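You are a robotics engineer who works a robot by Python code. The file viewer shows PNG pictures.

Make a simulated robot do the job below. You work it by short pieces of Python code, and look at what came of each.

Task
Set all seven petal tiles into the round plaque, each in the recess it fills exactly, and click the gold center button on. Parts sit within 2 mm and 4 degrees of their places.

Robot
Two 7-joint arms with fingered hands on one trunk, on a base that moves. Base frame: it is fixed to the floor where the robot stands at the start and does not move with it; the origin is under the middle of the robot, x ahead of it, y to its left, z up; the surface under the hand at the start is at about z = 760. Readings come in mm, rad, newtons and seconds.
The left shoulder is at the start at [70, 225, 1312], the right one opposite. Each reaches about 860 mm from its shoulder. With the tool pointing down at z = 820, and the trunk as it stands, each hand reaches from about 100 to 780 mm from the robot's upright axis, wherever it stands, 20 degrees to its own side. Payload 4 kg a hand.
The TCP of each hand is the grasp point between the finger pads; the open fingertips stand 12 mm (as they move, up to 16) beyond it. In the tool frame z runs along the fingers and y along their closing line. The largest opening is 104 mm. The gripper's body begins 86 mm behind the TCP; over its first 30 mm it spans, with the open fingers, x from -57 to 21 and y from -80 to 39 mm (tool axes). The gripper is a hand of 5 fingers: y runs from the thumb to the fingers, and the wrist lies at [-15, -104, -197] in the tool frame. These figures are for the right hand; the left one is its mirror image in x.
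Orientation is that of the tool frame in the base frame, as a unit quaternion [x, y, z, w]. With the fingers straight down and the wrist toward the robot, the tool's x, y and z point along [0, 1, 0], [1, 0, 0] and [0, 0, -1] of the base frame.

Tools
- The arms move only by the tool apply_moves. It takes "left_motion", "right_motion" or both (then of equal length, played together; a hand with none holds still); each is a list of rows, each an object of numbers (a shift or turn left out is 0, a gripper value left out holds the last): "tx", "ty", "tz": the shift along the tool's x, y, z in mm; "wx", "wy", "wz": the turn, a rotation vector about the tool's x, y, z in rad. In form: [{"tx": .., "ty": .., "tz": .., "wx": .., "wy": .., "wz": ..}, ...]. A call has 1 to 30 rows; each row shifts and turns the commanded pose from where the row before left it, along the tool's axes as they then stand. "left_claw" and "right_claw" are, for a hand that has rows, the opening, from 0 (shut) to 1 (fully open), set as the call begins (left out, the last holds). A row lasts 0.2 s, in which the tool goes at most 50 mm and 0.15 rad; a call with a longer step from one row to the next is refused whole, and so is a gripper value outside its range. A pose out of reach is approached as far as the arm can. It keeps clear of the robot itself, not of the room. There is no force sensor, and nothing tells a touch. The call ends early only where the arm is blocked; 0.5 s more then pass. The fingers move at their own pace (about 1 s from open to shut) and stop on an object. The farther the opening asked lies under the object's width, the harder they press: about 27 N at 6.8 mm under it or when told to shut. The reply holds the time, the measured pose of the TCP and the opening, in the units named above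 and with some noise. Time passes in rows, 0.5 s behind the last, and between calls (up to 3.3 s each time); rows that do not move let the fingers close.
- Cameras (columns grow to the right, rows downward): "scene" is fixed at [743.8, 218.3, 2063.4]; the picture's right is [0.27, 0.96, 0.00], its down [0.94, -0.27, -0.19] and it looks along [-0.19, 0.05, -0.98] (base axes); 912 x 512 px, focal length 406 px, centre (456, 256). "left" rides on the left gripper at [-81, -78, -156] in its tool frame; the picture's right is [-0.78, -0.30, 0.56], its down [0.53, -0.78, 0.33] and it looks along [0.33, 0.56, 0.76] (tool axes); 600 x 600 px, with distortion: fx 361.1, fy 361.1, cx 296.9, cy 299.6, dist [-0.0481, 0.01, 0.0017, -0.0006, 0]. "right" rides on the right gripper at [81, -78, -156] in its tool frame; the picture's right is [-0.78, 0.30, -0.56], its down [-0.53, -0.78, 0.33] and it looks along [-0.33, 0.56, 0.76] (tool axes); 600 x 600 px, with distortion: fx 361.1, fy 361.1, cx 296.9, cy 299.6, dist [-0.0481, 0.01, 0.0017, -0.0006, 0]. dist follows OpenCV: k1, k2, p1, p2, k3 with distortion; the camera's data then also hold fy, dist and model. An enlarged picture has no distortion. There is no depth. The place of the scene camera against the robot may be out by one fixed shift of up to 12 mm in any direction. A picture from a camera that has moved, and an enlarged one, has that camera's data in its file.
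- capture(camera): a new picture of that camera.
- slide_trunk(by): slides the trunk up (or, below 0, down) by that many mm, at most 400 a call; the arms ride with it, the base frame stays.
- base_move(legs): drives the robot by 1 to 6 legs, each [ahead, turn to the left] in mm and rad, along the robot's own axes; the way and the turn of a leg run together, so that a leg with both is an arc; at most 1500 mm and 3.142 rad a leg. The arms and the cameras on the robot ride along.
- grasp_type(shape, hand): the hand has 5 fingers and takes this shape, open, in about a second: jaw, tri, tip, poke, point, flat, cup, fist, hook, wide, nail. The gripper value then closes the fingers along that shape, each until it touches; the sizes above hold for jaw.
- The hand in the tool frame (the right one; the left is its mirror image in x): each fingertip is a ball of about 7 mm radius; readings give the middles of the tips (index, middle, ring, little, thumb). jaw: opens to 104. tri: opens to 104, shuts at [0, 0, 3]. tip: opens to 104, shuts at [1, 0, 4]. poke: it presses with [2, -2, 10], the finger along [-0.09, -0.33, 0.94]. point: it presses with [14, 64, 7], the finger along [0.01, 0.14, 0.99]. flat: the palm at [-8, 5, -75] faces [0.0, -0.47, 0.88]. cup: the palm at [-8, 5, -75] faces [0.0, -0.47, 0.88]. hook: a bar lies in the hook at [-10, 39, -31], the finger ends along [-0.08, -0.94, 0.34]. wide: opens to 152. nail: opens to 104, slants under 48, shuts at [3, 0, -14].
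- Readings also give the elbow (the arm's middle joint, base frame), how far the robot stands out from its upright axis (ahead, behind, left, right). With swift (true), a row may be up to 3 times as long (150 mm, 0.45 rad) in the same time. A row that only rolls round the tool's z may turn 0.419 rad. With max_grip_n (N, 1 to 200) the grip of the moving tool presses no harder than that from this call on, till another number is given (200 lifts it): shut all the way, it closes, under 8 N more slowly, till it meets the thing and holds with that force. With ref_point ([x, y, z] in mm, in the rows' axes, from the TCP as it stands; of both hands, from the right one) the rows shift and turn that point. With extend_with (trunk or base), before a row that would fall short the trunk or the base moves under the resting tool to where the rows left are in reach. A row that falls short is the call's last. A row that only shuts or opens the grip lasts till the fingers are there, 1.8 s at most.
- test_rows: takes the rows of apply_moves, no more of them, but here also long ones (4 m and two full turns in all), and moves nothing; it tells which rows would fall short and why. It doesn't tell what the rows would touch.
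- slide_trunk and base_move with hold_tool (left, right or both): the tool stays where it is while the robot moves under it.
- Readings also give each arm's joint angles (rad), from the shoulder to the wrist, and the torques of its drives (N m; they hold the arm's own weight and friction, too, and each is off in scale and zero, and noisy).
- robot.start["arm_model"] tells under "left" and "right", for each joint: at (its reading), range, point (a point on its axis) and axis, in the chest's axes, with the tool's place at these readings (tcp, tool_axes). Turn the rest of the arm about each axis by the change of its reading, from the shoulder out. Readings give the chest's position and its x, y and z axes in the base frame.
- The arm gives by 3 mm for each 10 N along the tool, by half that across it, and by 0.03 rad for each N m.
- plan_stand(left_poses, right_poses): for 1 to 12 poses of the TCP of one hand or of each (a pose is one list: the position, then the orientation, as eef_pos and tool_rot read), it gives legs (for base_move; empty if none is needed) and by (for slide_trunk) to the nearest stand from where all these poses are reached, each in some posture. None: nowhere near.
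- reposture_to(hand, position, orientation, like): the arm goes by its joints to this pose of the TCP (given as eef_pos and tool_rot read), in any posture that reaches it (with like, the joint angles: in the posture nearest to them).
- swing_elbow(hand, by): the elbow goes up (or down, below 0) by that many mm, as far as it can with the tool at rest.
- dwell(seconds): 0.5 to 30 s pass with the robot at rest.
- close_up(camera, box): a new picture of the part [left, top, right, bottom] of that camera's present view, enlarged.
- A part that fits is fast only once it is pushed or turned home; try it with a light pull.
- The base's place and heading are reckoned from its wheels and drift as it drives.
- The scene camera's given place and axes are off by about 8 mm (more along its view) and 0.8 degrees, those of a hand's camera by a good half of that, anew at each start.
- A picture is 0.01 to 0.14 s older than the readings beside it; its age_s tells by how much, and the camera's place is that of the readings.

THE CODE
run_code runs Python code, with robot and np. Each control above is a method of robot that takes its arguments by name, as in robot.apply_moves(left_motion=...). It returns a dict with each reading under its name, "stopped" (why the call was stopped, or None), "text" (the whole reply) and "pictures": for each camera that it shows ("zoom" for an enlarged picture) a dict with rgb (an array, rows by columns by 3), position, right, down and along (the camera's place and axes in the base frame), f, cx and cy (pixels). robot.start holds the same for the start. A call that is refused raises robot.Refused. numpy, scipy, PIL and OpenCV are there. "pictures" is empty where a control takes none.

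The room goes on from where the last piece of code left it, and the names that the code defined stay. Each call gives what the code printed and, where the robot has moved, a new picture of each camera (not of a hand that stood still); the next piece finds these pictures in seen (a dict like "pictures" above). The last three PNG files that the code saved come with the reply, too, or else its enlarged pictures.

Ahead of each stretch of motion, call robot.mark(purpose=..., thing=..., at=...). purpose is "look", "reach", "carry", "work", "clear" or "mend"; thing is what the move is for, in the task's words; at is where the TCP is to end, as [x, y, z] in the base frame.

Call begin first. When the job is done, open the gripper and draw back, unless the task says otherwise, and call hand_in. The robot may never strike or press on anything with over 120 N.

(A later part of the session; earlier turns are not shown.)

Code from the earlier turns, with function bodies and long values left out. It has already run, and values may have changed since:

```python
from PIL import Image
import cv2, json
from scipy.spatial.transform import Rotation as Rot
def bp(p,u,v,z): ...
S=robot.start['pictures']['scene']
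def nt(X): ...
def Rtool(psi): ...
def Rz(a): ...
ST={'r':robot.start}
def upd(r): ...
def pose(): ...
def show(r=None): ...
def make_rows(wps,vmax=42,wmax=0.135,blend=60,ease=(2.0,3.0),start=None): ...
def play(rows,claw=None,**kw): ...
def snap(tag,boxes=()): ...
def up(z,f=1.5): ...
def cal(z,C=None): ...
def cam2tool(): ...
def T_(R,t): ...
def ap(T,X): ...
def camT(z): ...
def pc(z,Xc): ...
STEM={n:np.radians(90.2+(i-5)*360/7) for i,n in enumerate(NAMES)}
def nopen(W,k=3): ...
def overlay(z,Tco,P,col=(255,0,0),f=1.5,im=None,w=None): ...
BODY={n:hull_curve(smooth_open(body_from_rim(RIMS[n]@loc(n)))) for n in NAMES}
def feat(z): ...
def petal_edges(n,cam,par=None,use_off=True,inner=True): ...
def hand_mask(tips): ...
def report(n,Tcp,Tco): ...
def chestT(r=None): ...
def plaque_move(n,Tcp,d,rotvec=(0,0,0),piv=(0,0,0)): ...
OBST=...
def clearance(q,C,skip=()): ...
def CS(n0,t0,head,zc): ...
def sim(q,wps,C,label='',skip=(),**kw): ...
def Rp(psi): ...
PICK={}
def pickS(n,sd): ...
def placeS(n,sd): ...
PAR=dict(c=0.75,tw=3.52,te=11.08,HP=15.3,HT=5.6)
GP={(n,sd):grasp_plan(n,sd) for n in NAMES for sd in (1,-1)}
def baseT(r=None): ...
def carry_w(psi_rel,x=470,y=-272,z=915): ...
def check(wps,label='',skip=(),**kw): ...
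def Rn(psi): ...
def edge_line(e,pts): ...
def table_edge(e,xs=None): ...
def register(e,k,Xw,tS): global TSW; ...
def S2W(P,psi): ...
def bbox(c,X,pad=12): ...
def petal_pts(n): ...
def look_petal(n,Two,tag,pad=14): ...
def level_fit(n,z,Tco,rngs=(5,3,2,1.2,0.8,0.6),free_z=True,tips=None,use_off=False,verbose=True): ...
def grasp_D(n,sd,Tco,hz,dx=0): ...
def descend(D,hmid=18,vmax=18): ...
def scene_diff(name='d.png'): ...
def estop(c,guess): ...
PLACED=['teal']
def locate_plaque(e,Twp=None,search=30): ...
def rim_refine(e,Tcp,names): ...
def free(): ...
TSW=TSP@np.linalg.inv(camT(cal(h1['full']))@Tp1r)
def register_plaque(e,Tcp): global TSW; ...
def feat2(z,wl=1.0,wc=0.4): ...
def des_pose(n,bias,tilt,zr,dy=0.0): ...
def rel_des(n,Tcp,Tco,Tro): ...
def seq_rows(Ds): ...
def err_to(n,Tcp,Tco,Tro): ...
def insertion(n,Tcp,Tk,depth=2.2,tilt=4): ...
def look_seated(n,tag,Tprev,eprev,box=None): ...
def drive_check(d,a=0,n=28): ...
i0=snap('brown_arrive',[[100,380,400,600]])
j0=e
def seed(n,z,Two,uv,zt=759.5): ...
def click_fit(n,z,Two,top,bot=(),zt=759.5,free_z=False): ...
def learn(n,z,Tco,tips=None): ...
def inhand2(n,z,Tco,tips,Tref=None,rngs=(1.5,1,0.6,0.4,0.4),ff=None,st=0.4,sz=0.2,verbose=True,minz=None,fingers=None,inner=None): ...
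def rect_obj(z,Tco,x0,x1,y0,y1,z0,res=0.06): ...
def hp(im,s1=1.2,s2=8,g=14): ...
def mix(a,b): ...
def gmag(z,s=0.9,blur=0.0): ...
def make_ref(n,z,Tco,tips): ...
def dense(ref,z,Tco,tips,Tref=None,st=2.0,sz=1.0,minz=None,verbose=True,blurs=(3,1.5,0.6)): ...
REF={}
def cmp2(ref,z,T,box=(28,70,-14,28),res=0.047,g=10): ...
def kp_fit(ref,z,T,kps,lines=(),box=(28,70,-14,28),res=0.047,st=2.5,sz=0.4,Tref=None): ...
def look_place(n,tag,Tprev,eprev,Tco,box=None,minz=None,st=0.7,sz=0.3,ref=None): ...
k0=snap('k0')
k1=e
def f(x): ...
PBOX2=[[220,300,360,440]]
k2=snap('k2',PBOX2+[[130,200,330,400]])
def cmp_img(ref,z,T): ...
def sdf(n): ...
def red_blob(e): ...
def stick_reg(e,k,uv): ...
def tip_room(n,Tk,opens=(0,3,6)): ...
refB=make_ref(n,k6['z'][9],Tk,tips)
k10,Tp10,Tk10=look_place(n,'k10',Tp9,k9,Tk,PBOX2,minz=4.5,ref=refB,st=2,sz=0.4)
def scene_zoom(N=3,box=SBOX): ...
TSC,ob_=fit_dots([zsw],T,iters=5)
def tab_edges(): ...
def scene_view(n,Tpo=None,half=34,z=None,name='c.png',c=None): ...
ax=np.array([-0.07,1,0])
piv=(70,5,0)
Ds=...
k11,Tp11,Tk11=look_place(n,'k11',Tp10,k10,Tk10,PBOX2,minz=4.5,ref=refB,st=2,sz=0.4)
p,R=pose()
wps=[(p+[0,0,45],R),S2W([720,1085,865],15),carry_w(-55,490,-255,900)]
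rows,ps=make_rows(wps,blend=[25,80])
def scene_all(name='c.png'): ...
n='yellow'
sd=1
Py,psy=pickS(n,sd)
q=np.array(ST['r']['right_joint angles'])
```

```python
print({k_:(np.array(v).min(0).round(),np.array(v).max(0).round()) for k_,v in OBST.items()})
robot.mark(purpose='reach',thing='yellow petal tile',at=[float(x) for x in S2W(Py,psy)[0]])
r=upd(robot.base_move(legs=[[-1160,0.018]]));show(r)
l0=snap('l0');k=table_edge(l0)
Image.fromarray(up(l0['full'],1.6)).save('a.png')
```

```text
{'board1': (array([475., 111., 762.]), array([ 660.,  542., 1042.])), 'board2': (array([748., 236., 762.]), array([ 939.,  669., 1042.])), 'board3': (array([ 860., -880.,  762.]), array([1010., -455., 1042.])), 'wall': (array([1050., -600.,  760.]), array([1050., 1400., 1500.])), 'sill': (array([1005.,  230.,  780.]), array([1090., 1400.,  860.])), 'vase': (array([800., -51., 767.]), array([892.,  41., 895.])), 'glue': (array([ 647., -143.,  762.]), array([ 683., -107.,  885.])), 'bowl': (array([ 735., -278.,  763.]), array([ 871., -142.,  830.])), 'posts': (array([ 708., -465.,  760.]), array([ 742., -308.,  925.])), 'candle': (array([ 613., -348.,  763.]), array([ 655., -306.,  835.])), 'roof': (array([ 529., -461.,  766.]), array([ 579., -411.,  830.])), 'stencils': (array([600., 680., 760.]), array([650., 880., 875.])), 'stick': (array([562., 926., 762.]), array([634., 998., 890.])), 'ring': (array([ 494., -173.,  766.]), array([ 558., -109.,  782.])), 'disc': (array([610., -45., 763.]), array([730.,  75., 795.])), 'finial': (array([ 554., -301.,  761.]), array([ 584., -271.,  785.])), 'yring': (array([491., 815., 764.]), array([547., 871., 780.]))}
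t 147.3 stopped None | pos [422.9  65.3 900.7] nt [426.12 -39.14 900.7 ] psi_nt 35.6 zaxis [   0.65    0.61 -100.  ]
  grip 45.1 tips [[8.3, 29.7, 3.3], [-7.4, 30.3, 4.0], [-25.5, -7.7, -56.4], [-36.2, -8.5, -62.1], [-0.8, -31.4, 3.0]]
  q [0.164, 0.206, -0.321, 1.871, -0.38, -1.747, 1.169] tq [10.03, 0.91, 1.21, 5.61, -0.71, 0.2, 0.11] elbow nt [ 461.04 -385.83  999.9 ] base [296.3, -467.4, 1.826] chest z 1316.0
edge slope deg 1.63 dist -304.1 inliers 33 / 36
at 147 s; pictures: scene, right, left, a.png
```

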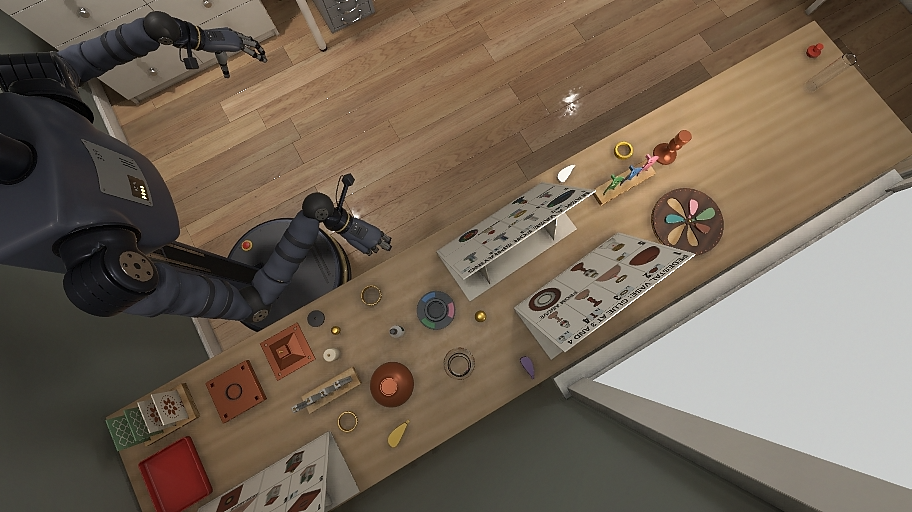

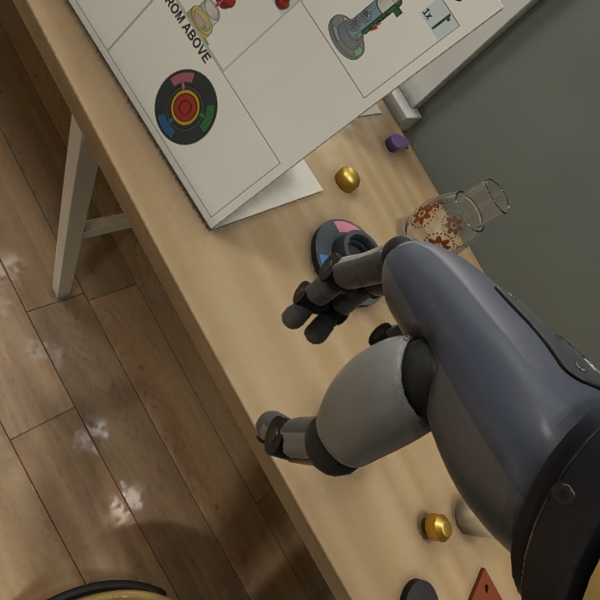

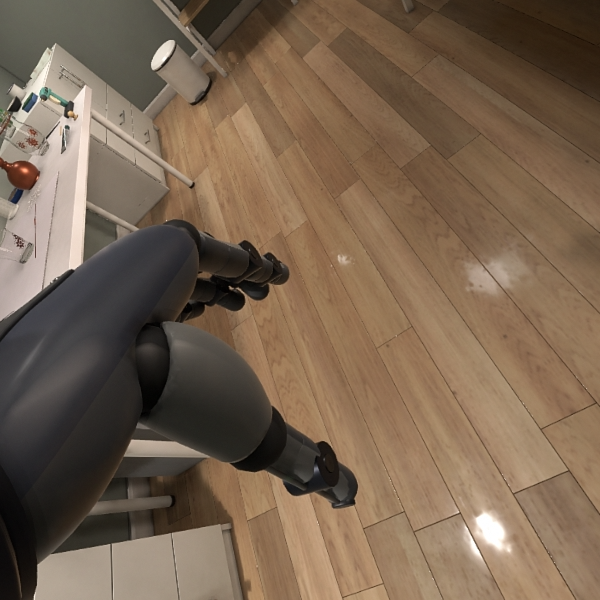

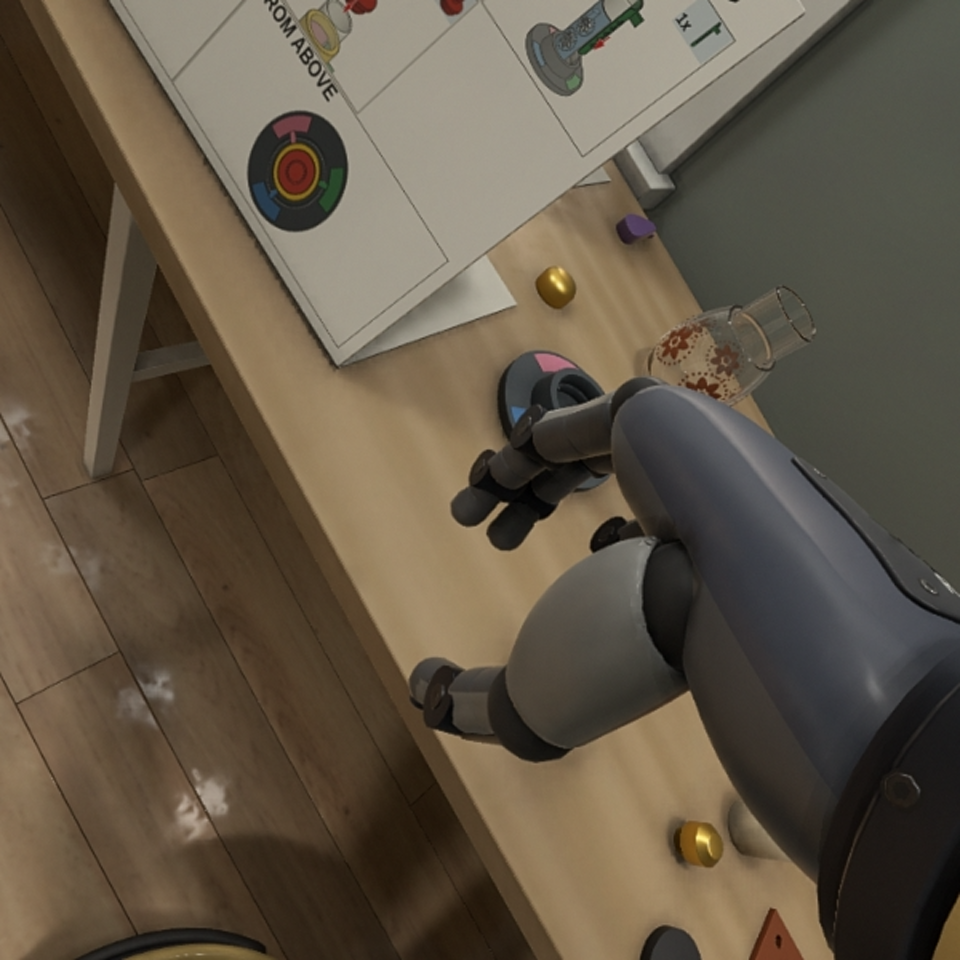

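```python
c=cal(l0['full']);register(l0,k,bp(c,335/1.6,367/1.6,762),110)
# earlier hover picture j0: S frame at that time
TSW_now=TSW.copy();import io,contextlib
with contextlib.redirect_stdout(io.StringIO()):
    register(i0,table_edge(i0),bp(cal(i0['full']),224,229,762),110);TSj=TSW.copy()
    register(k0,table_edge(k0),bp(cal(k0['full']),335/1.6,367/1.6,762),110);TSk=TSW.copy()
TSW=TSW_now
def rayS(e,T,u,v):
    c=cal(e['full']);o=np.array(c['position']);X=np.ravel(bp(c,u,v,760));o=ap(T,o)[0];d=ap(T,X)[0]-o;return o,d/np.linalg.norm(d)
def tri2(rs):
    A=sum(np.eye(3)-np.outer(d,d) for o,d in rs);b=sum((np.eye(3)-np.outer(d,d))@o for o,d in rs);X=np.linalg.solve(A,b);return X.round(),[round(np.linalg.norm(np.cross(X-o,d)),1) for o,d in rs]
def raySc(u,v):
    o=np.array(S['position']);X=np.ravel(bp(S,u,v,760));o=np.array(nt(o));d=np.array(nt(X))-o;return o,d/np.linalg.norm(d)
print('glue top',tri2([rayS(j0,TSj,114,77),rayS(k1,TSk,476,173),rayS(k2,TSk,537,134)]))
zp=robot.close_up(camera='scene',box=[270,350,422,435])['pictures']['zoom'];Image.fromarray(up(zp,1.6)).save('a.png')
o,d=rayS(j0,TSj,546,244);print([ (o+d*(nn-o[0])/d[0]).round() for nn in (708,725,742)])
o,d=rayS(j0,TSj,583,284);print([ (o+d*(nn-o[0])/d[0]).round() for nn in (708,725,742)])
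for w0 in ([620,-130,955],[600,-150,950]):
    wps=[S2W(w0,33),S2W(Py+[-50,25,175],psy),S2W(Py+[0,0,45],psy)]
    check(wps,'reach',blend=[90,80])
check(wps+[S2W(Py,psy)],'down',blend=[90,80,10])
```

```text
base in S [ 147. -509.] 88.37
glue top (array([ 669., -115.,  889.]), [np.float64(0.2), np.float64(0.8), np.float64(0.6)])
[array([ 708., -297.,  924.]), array([ 725., -315.,  917.]), array([ 742., -333.,  911.])]
[array([ 708., -336.,  923.]), array([ 725., -359.,  917.]), array([ 742., -382.,  910.])]
reach          rows 18 q [-0.3   0.76  0.7   1.    0.7  -0.73  0.14] err 0.0 marg j6 0.26 elbow [ 610. -511. 1092.] [(48, 'glue', 'tips'), (52, 'bowl', 'tips'), (60, 'wall', 'hand')]
reach          rows 19 q [-0.32  0.78  0.68  1.    0.72 -0.71  0.17] err 0.0 marg j6 0.26 elbow [ 613. -513. 1096.] [(49, 'glue', 'tips'), (52, 'bowl', 'tips'), (60, 'wall', 'hand')]
down           rows 20 q [-0.2   0.76  0.6   0.8   0.76 -0.58  0.05] err 0.0 marg j6 0.26 elbow [ 610. -487. 1087.] [(43, 'posts', 'fore'), (47, 'bowl', 'hand'), (48, 'glue', 'tips')]
at 147 s; pictures: a.png
```

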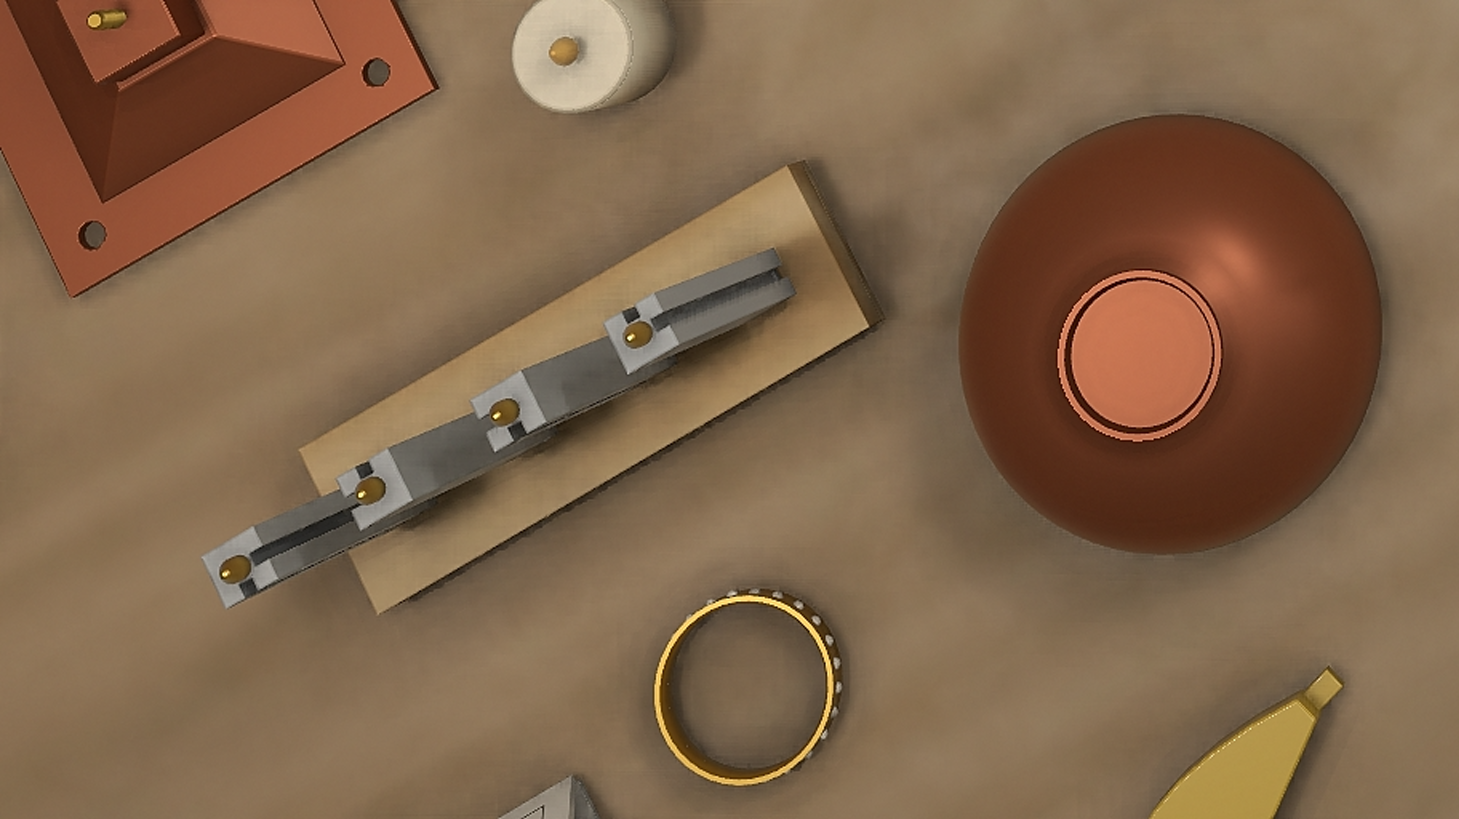

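```python
wps=[S2W([620,-130,958],33),S2W(Py+[-50,25,175],psy),S2W(Py+[0,0,45],psy)]
rows,ps=make_rows(wps,blend=[90,80]);play(rows)
Two=np.linalg.inv(TSW)@PICK[n];Two[2,3]=759.5
e,Tco=look_petal(n,Two,'l1',20);z=e['z'][0];tips=ST['r']['right_fingertips'];l1=e
Tco=level_fit(n,z,Tco,rngs=(10,7,5,3,2.6,2.6,1.5,1,0.6),tips=tips);Tl1=Tco
Pp,N_,kind,idx=petal_edges(n,np.linalg.inv(Tco)[:3,3],use_off=False)
Image.fromarray(np.hstack([overlay(z,Tco,Pp),up(z)])).save('a.png')
print(clearance(np.array(ST['r']['right_joint angles']),TSW@chestT())[:4])
```

```text
t 151.2 stopped None | pos [992.7 -16.2 816.3] nt [ 959.18 -256.3   816.3 ] psi_nt 33.9 zaxis [  -0.45   -0.04 -100.  ]
  grip 45.1 tips [[8.3, 29.7, 3.3], [-7.4, 30.3, 4.0], [-25.5, -7.7, -56.4], [-36.2, -8.5, -62.1], [-0.8, -31.4, 3.0]]
  q [-0.284, 0.757, 0.709, 0.988, 0.702, -0.726, 0.117] tq [1.78, 16.28, 3.36, 4.71, -0.15, 0.74, 0.13] elbow nt [ 639.03 -506.36 1090.7 ] base [296.2, -467.0, 1.826] chest z 1315.8
yellow world [968.99   1.27 760.69] yaw -57.82 med 0.131 p90 0.28 n 384
[(52, 'bowl', 'tips'), (59, 'wall', 'hand'), (71, 'posts', 'fore'), (109, 'board3', 'hand')]
at 151 s; pictures: scene, right, a.png
```

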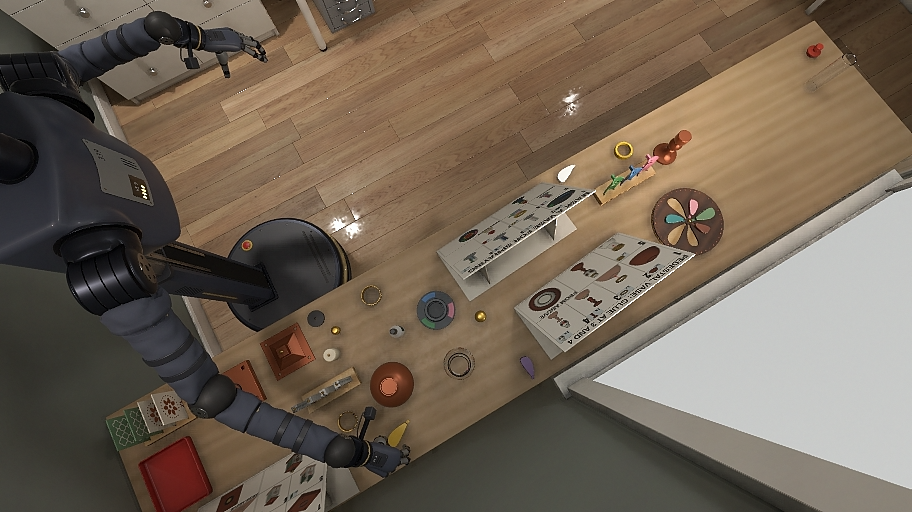

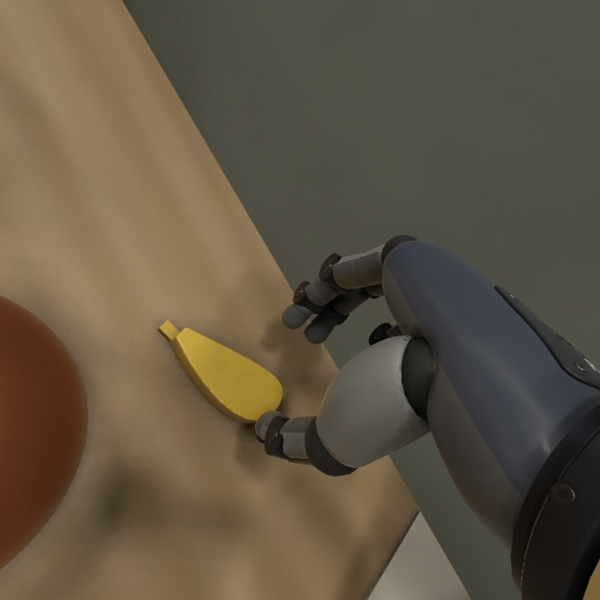

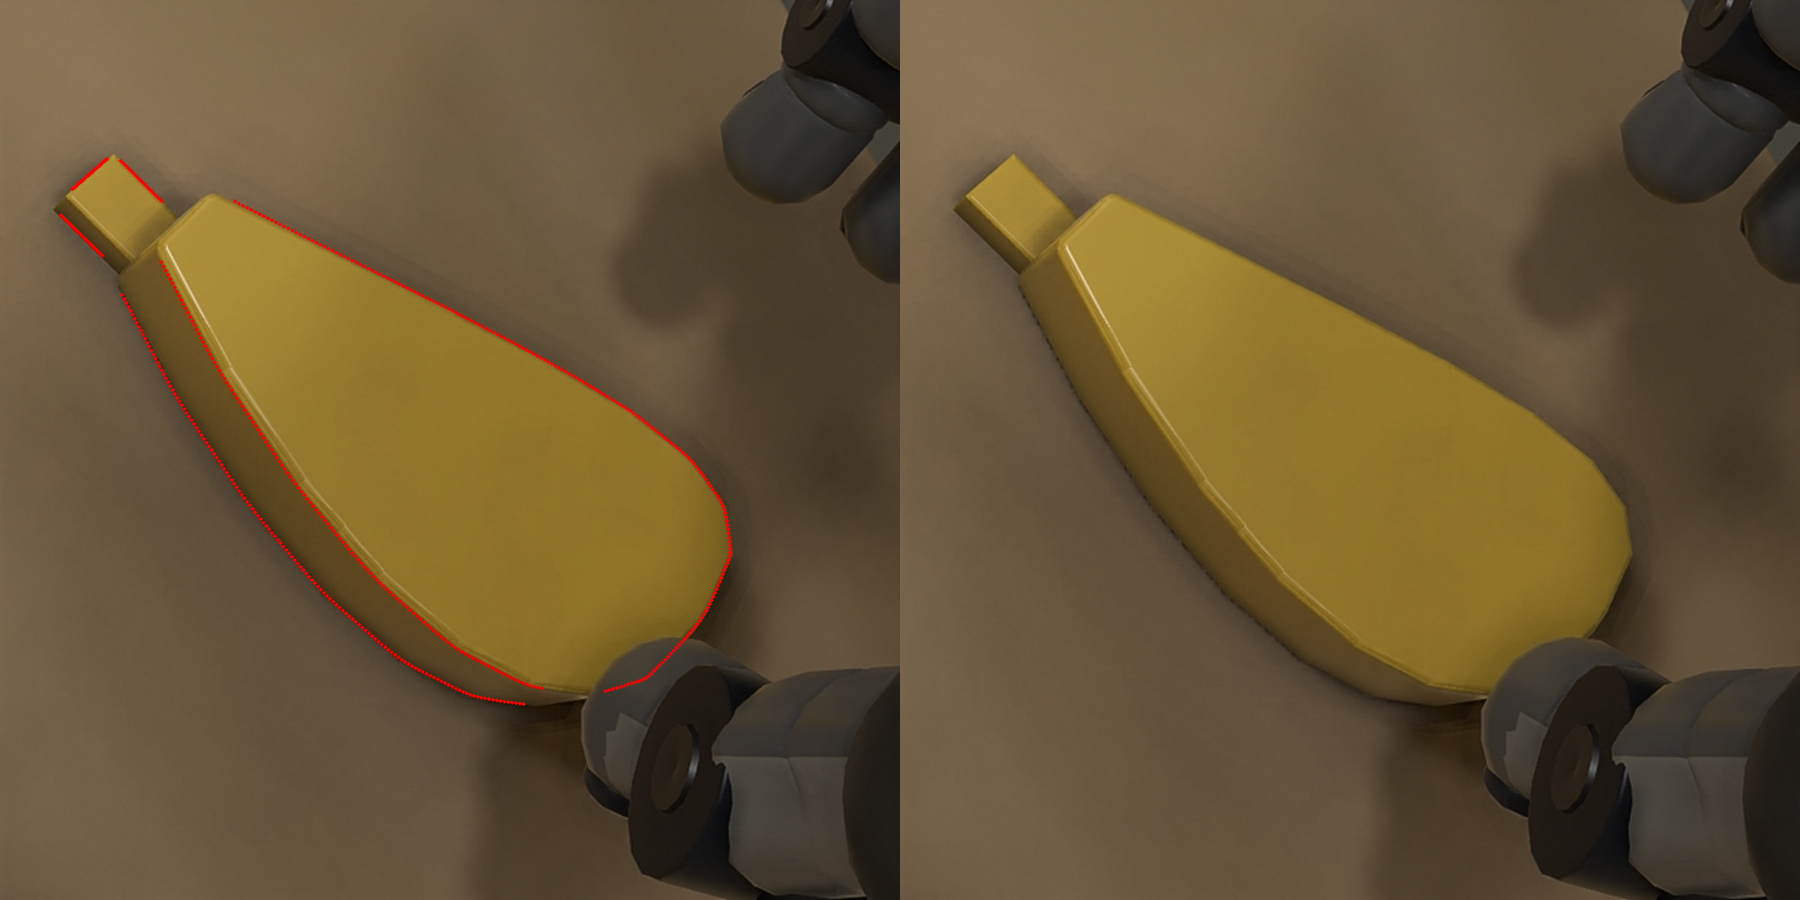

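```python
def contacts(n,sd,dx,da=0):
    G,ps_,w,_=GP[n,sd];Tog=T_(Rtool(ps_),[*G,15])@T_(Rz(np.radians(da)),[dx,0,0]);B=BODY[n];Bp=B-0.75*nopen(B);Bt=ap(np.linalg.inv(Tog),np.c_[Bp,0*Bp[:,0]])[:,:2];N=nopen(B)@Tog[:2,:2]
    C=Bt+7*N;out=[]
    for x,sg in ((9,1),(-8.5,1),(0,-1)):
        m=np.nonzero(sg*C[:,1]>0)[0];i=m[np.argmin(np.abs(C[m,0]-x))];out.append((round(C[i,1],1),round(np.degrees(np.arcsin(N[i,0])))))
    M=cv2.moments(np.float32(Bt));print(n,dx,da,'tips y / normal deg',out,'com',round(M['m10']/M['m00'],1),round(M['m01']/M['m00'],1))
for dx in (0,2,4,6): contacts(n,sd,dx)
contacts('green',-1,-2);contacts('pink',-1,0);contacts('brown',-1,0)
```

```text
yellow 0 0 tips y / normal deg [(np.float64(23.6), 3), (np.float64(23.7), -6), (np.float64(-23.7), 1)] com 8.2 1.9
yellow 2 0 tips y / normal deg [(np.float64(23.5), 3), (np.float64(23.9), -2), (np.float64(-23.6), 6)] com 6.2 1.9
yellow 4 0 tips y / normal deg [(np.float64(23.4), 3), (np.float64(23.9), -1), (np.float64(-23.3), 9)] com 4.2 1.9
yellow 6 0 tips y / normal deg [(np.float64(23.3), 4), (np.float64(23.9), 0), (np.float64(-23.0), 11)] com 2.2 1.9
green -2 0 tips y / normal deg [(np.float64(22.2), 13), (np.float64(21.3), -15), (np.float64(-21.9), 2)] com -7.1 -1.5
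pink 0 0 tips y / normal deg [(np.float64(19.3), 19), (np.float64(19.4), -12), (np.float64(-19.5), -3)] com -5.2 -0.5
brown 0 0 tips y / normal deg [(np.float64(18.7), 19), (np.float64(18.3), -17), (np.float64(-18.6), 1)] com -4.3 -0.7
at 151 s; pictures: none, as the robot has not moved
```

```python
D=grasp_D(n,sd,Tl1,15.0,2.5);print(D[:3,3],np.degrees(Rot.from_matrix(D[:3,:3]).as_rotvec()))
Two=camT(cal(l1['full']))@Tl1
play(descend(D,hmid=22))
l2=snap('l2');Tco=np.linalg.inv(camT(cal(l2['full'])))@Two
YB=[bbox(cal(l2['full']),ap(Two,petal_pts(n)),8)];print(YB)
l2['z']=[robot.close_up(camera='right',box=YB[0])['pictures']['zoom']];z=l2['z'][0];tips=ST['r']['right_fingertips']
Tco=level_fit(n,z,Tco,rngs=(3,2,1.2,0.8,0.6),tips=tips);Tl2=Tco
im=learn(n,z,Tco,tips)
Dn=grasp_D(n,sd,Tco,15.0,2.5);print('left',Dn[:3,3],np.degrees(Rot.from_matrix(Dn[:3,:3]).as_rotvec()))
Image.fromarray(np.hstack([im,up(z)])).save('a.png')
print(clearance(np.array(ST['r']['right_joint angles']),TSW@chestT())[:4])
```

```text
[ 8.4  -6.44 40.43] [-0.24 -0.06  0.84]
t 152.4 stopped None | pos [980.7 -17.1 775.4] nt [ 947.32 -254.26  775.4 ] psi_nt 32.9 zaxis [  -0.26   -0.11 -100.  ]
  grip 45.1 tips [[8.3, 29.7, 3.3], [-7.4, 30.3, 4.0], [-25.5, -7.7, -56.4], [-36.2, -8.5, -62.1], [-0.8, -31.4, 3.0]]
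  q [-0.208, 0.719, 0.653, 0.878, 0.663, -0.632, 0.11] tq [2.15, 15.29, 3.29, 5.11, -0.07, 0.75, 0.11] elbow nt [ 630.01 -487.62 1077.5 ] base [296.2, -467.0, 1.826] chest z 1315.8
[[184, 269, 343, 427]]
yellow world [969.48  -1.31 760.58] yaw -57.89 med 0.108 p90 0.3 n 355
offs {0: np.float64(-0.01), 1: np.float64(-0.08), 3: np.float64(0.16)} rms 0.17
left [-0.34  0.7   0.18] [-0.14  0.04 -0.25]
[(37, 'bowl', 'hand'), (37, 'posts', 'fore'), (70, 'wall', 'hand'), (108, 'board3', 'wrist')]
at 152 s; pictures: scene, right, a.png
```

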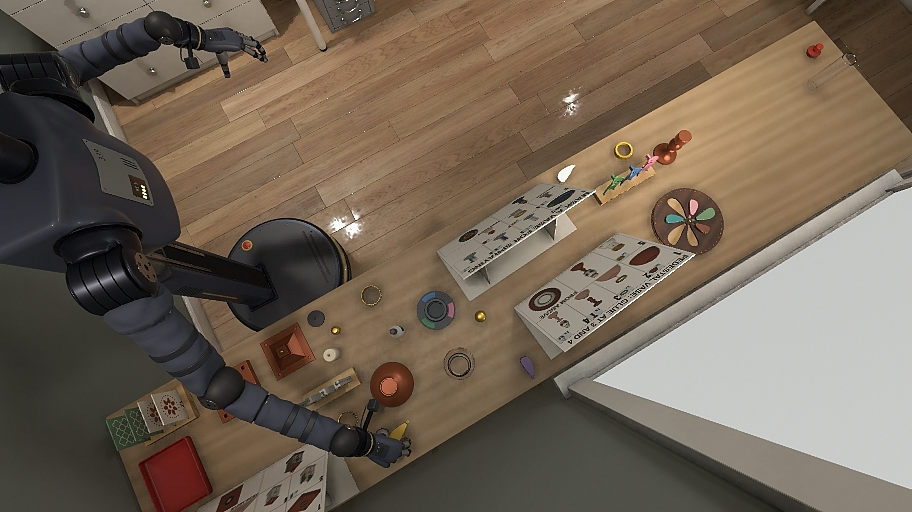

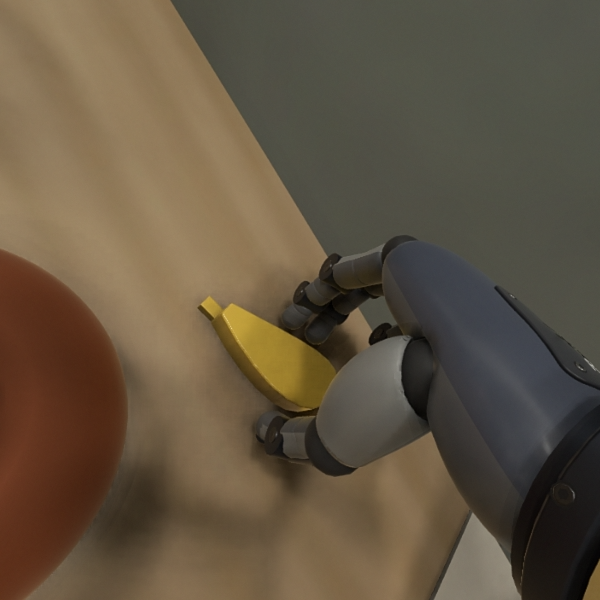

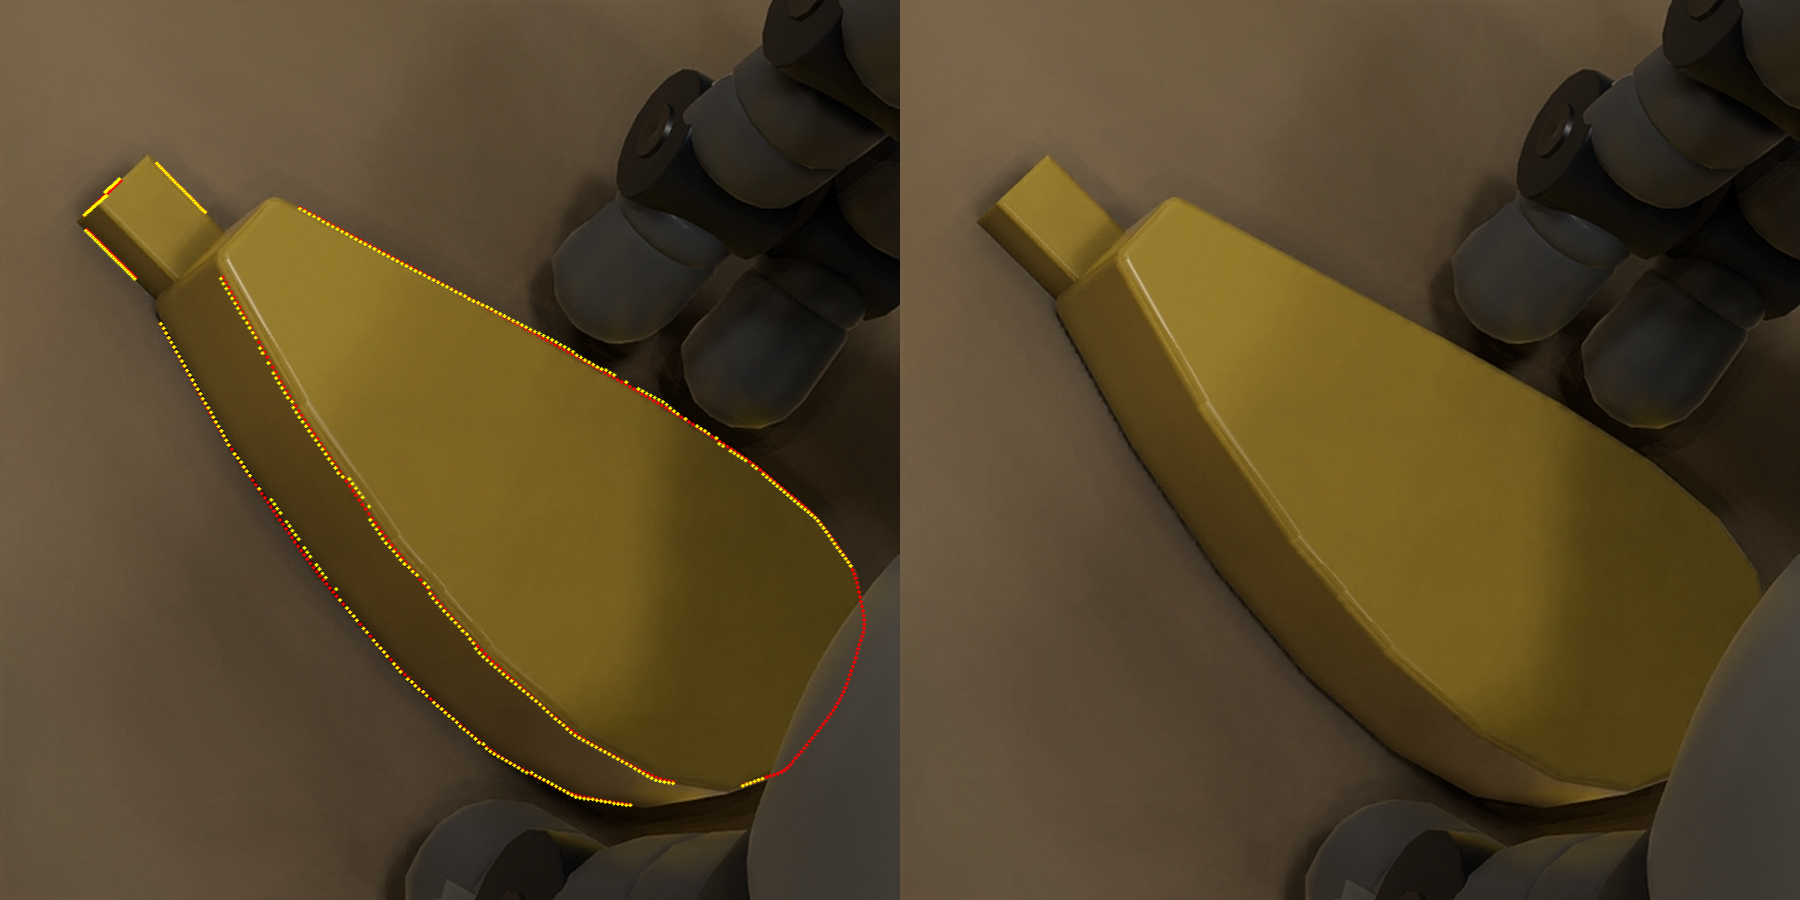

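```python
def make_ref(n,z,Tco,tips,tab=True):
    sd_=sdf(n);H,W=z['rgb'].shape[:2];u,v=np.meshgrid(np.arange(2,W-2,1.5),np.arange(2,H-2,1.5));u=u.ravel();v=v.ravel()
    q=np.c_[(u-z['cx'])/z['f'],(v-z['cy'])/z['f'],0*u+1];Ti=np.linalg.inv(Tco);o=Ti[:3,3];d=q@Ti[:3,:3].T
    zs=np.linspace(PAR['HP']-0.2,0.1,76);X=o+((zs[None]-o[2])/d[:,2:3])[...,None]*d[:,None];s=np.minimum(sd_(X),np.maximum(np.abs(X[...,0]-22)-1.3,np.abs(X[...,1])-4.2))
    st_=np.maximum(np.maximum(PAR['te']-X[...,0],X[...,0]-23),np.abs(X[...,1])-PAR['tw']);s=np.where(X[...,2]<PAR['HT'],np.minimum(s,st_),s)
    hit=s<0;i=np.where(hit.any(1),hit.argmax(1),s.argmin(1));k=np.arange(len(i));X=X[k,i];s=s[k,i]
    ok=(s<0.45)&(s>-1.8)&hand_mask(tips)(q[:,:2],False)
    if not tab: ok&=X[:,0]>24
    return dict(z=z,X=X[ok],uv=np.c_[u,v][ok],s=s[ok],T=Tco)
def cmp_img(ref,z,T):
    x0=max(ref['X'][:,0].min()-4,5);L=ref['X'][:,0].max()+3;res=max((L-x0)/1700,0.06);b=(x0,L,-22,26,15.1,res);a=rect_obj(ref['z'],ref['T'],*b);b=rect_obj(z,T,*b)
    return mix(a,b) if L-x0>60 else np.hstack([hp(b),mix(a,b)])
REF[n]=make_ref(n,z,Tl2,tips)
play([dict()],claw=0,max_grip_n=5)
l3=snap('l3',YB);z=l3['z'][0];tips=ST['r']['right_fingertips']
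W=T_(*cam2tool())@Tl2;print('before',ap(W,[50,0,0])[0],ap(W,[11,0,0])[0],W[:3,2]*100,np.degrees(np.arctan2(W[1,0],W[0,0])))
T,_=inhand2(n,z,Tl2,tips,Tref=Tl2,rngs=(2.5,1.5,1,0.6,0.4,0.4),st=1,sz=0.15,fingers=False,ff=feat)
Tl3=dense(REF[n],z,T,tips,Tref=Tl2,st=2,sz=0.3)
Image.fromarray(cmp_img(REF[n],z,Tl3)).save('a.png')
p,R=pose();Pg=ap(TSW,p)[0]
wps=[(p+[0,0,90],R),S2W(Pg+[-60,25,195],psy),S2W([620,-130,965],33),carry_w(-55,490,-255,900)]
check(wps,'carry',blend=[50,70,90])
```

```text
t 153.5 stopped None | pos [980.7 -17.1 775.7] nt [ 947.32 -254.26  775.7 ] psi_nt 32.9 zaxis [  -0.26   -0.11 -100.  ]
  grip 29.9 tips [[9.2, 22.3, 4.3], [-9.8, 22.0, 4.0], [-24.7, -7.5, -56.9], [-36.6, -8.4, -62.4], [0.7, -23.0, 3.5]]
  q [-0.208, 0.719, 0.653, 0.88, 0.663, -0.632, 0.112] tq [1.92, 15.35, 3.23, 4.7, -0.11, 0.75, 0.02] elbow nt [ 630.01 -487.62 1077.5 ] base [296.2, -467.0, 1.826] chest z 1315.8
before [18.92  2.63 15.16] [56.63 12.56 15.11] [  -0.06   -0.24 -100.  ] -165.25273493645565
in tool [18.66  2.1  15.12] tab [56.33 12.2  14.92] up [  -0.63    0.38 -100.  ] yaw -164.98 med 0.019 p90 0.083 n 274
dense: in tool [18.63  2.08 15.22] tab [56.24 12.39 15.35] up [  0.06   1.04 -99.99] yaw -164.67 ncc 0.978 15788
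carry          rows 20 q [ 0.2   0.25 -0.37  1.85 -0.33 -1.77  1.22] err 0.0 marg j6 0.24 elbow [ 452. -369. 1004.] [(40, 'bowl', 'tips'), (44, 'posts', 'fore'), (61, 'glue', 'tips')]
at 154 s; pictures: scene, right, a.png
```

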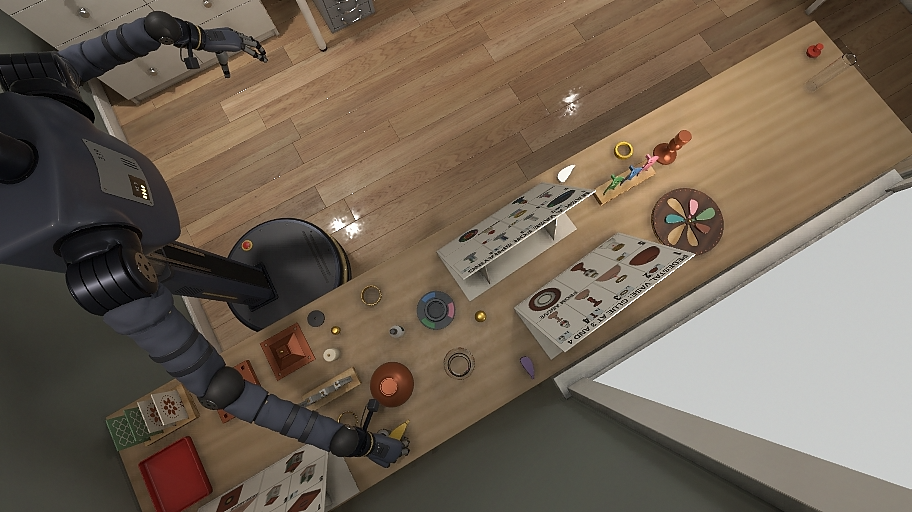

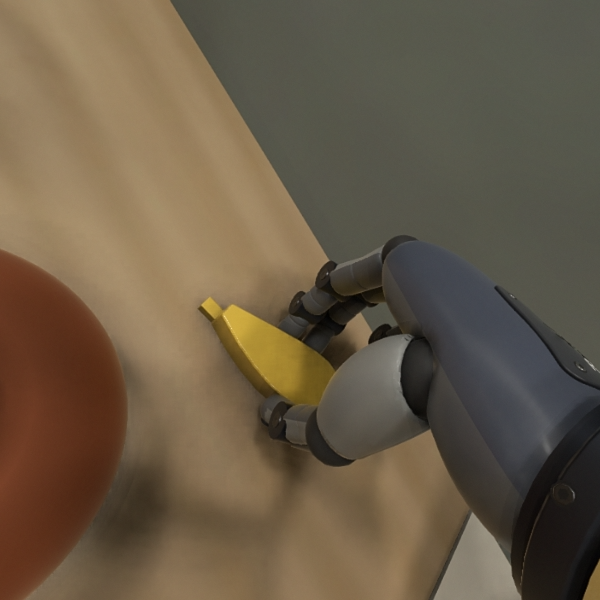

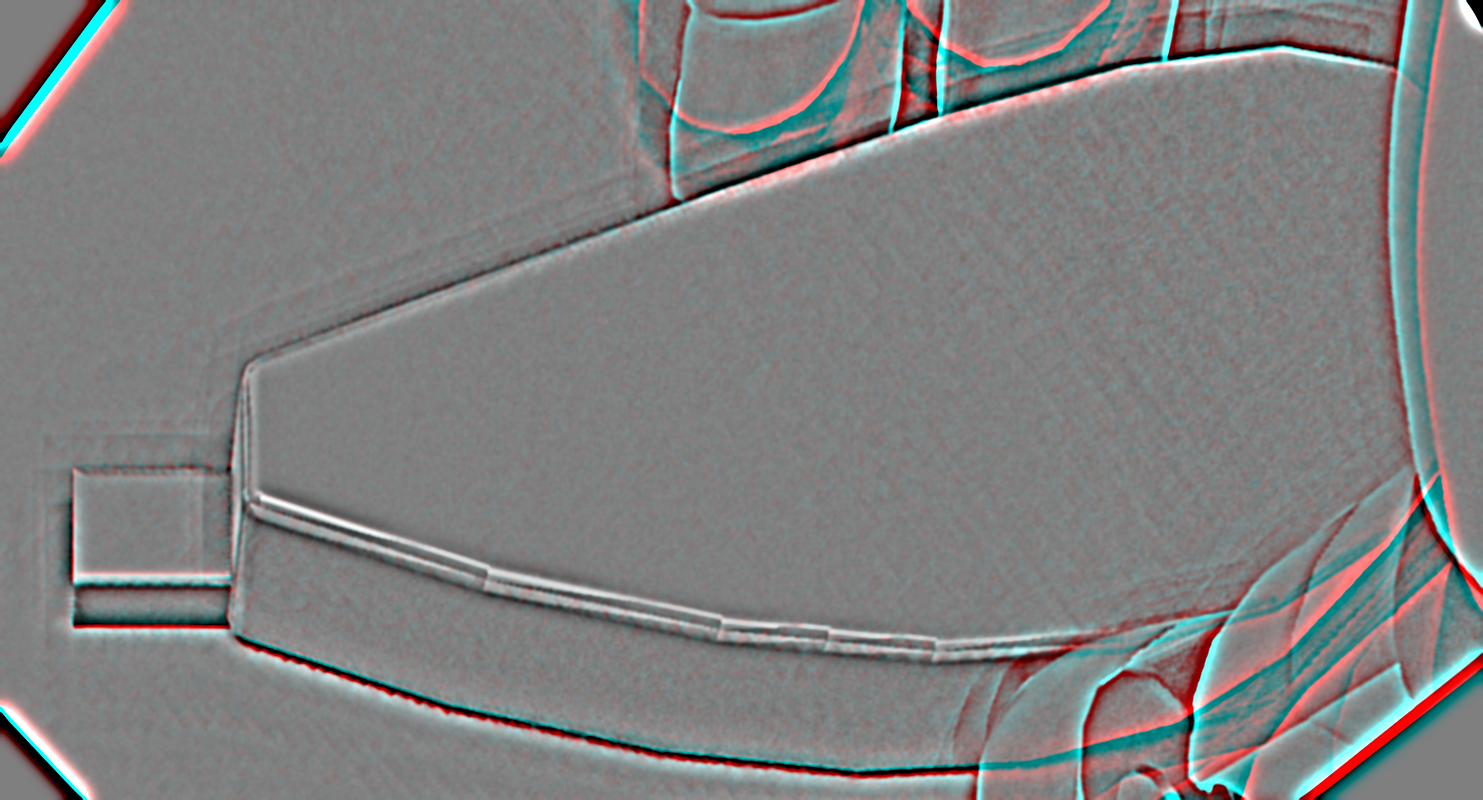

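```python
Pq,psq=placeS(n,sd)
robot.mark(purpose='carry',thing='yellow petal tile',at=[float(x) for x in S2W(Pq,psq)[0]])
rows,ps=make_rows(wps,blend=[50,70,90],ease=(3,3));play(rows)
l4=snap('l4',YB);z=l4['z'][0];tips=ST['r']['right_fingertips']
T,_=inhand2(n,z,Tl3,tips,Tref=Tl3,rngs=(3,2,1,0.6,0.4,0.4),st=3,sz=0.3,fingers=False,ff=feat)
Tl4=dense(REF[n],z,T,tips,Tref=Tl3,st=2,sz=0.3)
Image.fromarray(cmp_img(REF[n],z,Tl4)).save('a.png')
q=np.array(ST['r']['right_joint angles'])
for t0 in (680,740,800):
  for via in ([720,1070,875],[740,1030,900]):
    sim(q,[(np.array(via,float),Rp(30)),(Pq+[0,3,45],Rp(psq)),(Pq,Rp(psq))],CS(165,t0,90,1317),str(t0),blend=[80,20])
for a_ in (0.02,0.035): drive_check(1265,a_)
```

```text
t 158.0 stopped None | pos [416.1  73.4 899. ] nt [421.48 -29.63 899.  ] psi_nt 35.3 zaxis [   0.31   -0.33 -100.  ]
  grip 28.2 tips [[8.4, 21.7, 4.7], [-9.2, 20.9, 4.0], [-25.1, -5.1, -64.4], [-36.0, -6.1, -69.1], [0.4, -23.5, 2.3]]
  q [0.201, 0.232, -0.365, 1.84, -0.344, -1.765, 1.216] tq [10.8, 0.73, 1.5, 5.72, -0.79, 0.22, 0.15] elbow nt [ 468.6  -374.12 1004.9 ] base [296.2, -467.0, 1.826] chest z 1316.0
in tool [17.66  1.17 16.46] tab [55.33 11.15 18.02] up [  4.2   -0.21 -99.91] yaw -165.16 med 0.074 p90 0.176 n 270
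dense: in tool [17.74  0.56 15.7 ] tab [55.51 10.22 16.65] up [  2.4    0.46 -99.97] yaw -165.65 ncc 0.836 15414
680            rows 18 q [-0.88  0.57  0.67  1.47  0.52 -0.55  0.73] err 0.0 marg j1 0.21 elbow [ 578.  550. 1132.] [(33, 'board1', 'fore'), (65, 'board2', 'wrist'), (73, 'stick', 'hand')]
680            rows 18 q [-0.85  0.54  0.7   1.47  0.54 -0.57  0.66] err 0.0 marg j1 0.24 elbow [ 570.  551. 1123.] [(30, 'board1', 'fore'), (65, 'board2', 'wrist'), (66, 'stick', 'hand')]
740            rows 19 q [-1.04  0.56  0.66  1.45  0.61 -0.39  0.73] err 0.0 marg j1 0.03 elbow [ 576.  582. 1166.] [(65, 'board1', 'fore'), (65, 'board2', 'wrist'), (75, 'stick', 'hand')]
740            rows 19 q [-1.01  0.53  0.7   1.45  0.65 -0.42  0.64] err 0.0 marg j1 0.06 elbow [ 568.  582. 1156.] [(61, 'board1', 'fore'), (65, 'board2', 'wrist'), (73, 'stick', 'hand')]
800            rows 20 q [-1.08  0.47  0.74  1.4   0.92 -0.32  0.34] err 0.0 marg j1 0.01 elbow [ 550.  622. 1168.] [(65, 'board2', 'wrist'), (76, 'stick', 'hand'), (89, 'stencils', 'cam')]
800            rows 20 q [-1.08  0.46  0.75  1.4   0.92 -0.33  0.33] err 0.0 marg j1 0.01 elbow [ 549.  622. 1167.] [(65, 'board2', 'wrist'), (79, 'stick', 'hand'), (89, 'stencils', 'cam')]
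[(72, 'board1', 'upper'), (110, 'yring', 'tips'), (113, 'stick', 'upper')] leg 58 end [170. 756.] 89.5
[(77, 'board1', 'upper'), (114, 'yring', 'tips'), (120, 'stick', 'upper')] leg 63 end [161. 756.] 90.4
at 158 s; pictures: scene, right, a.png
```

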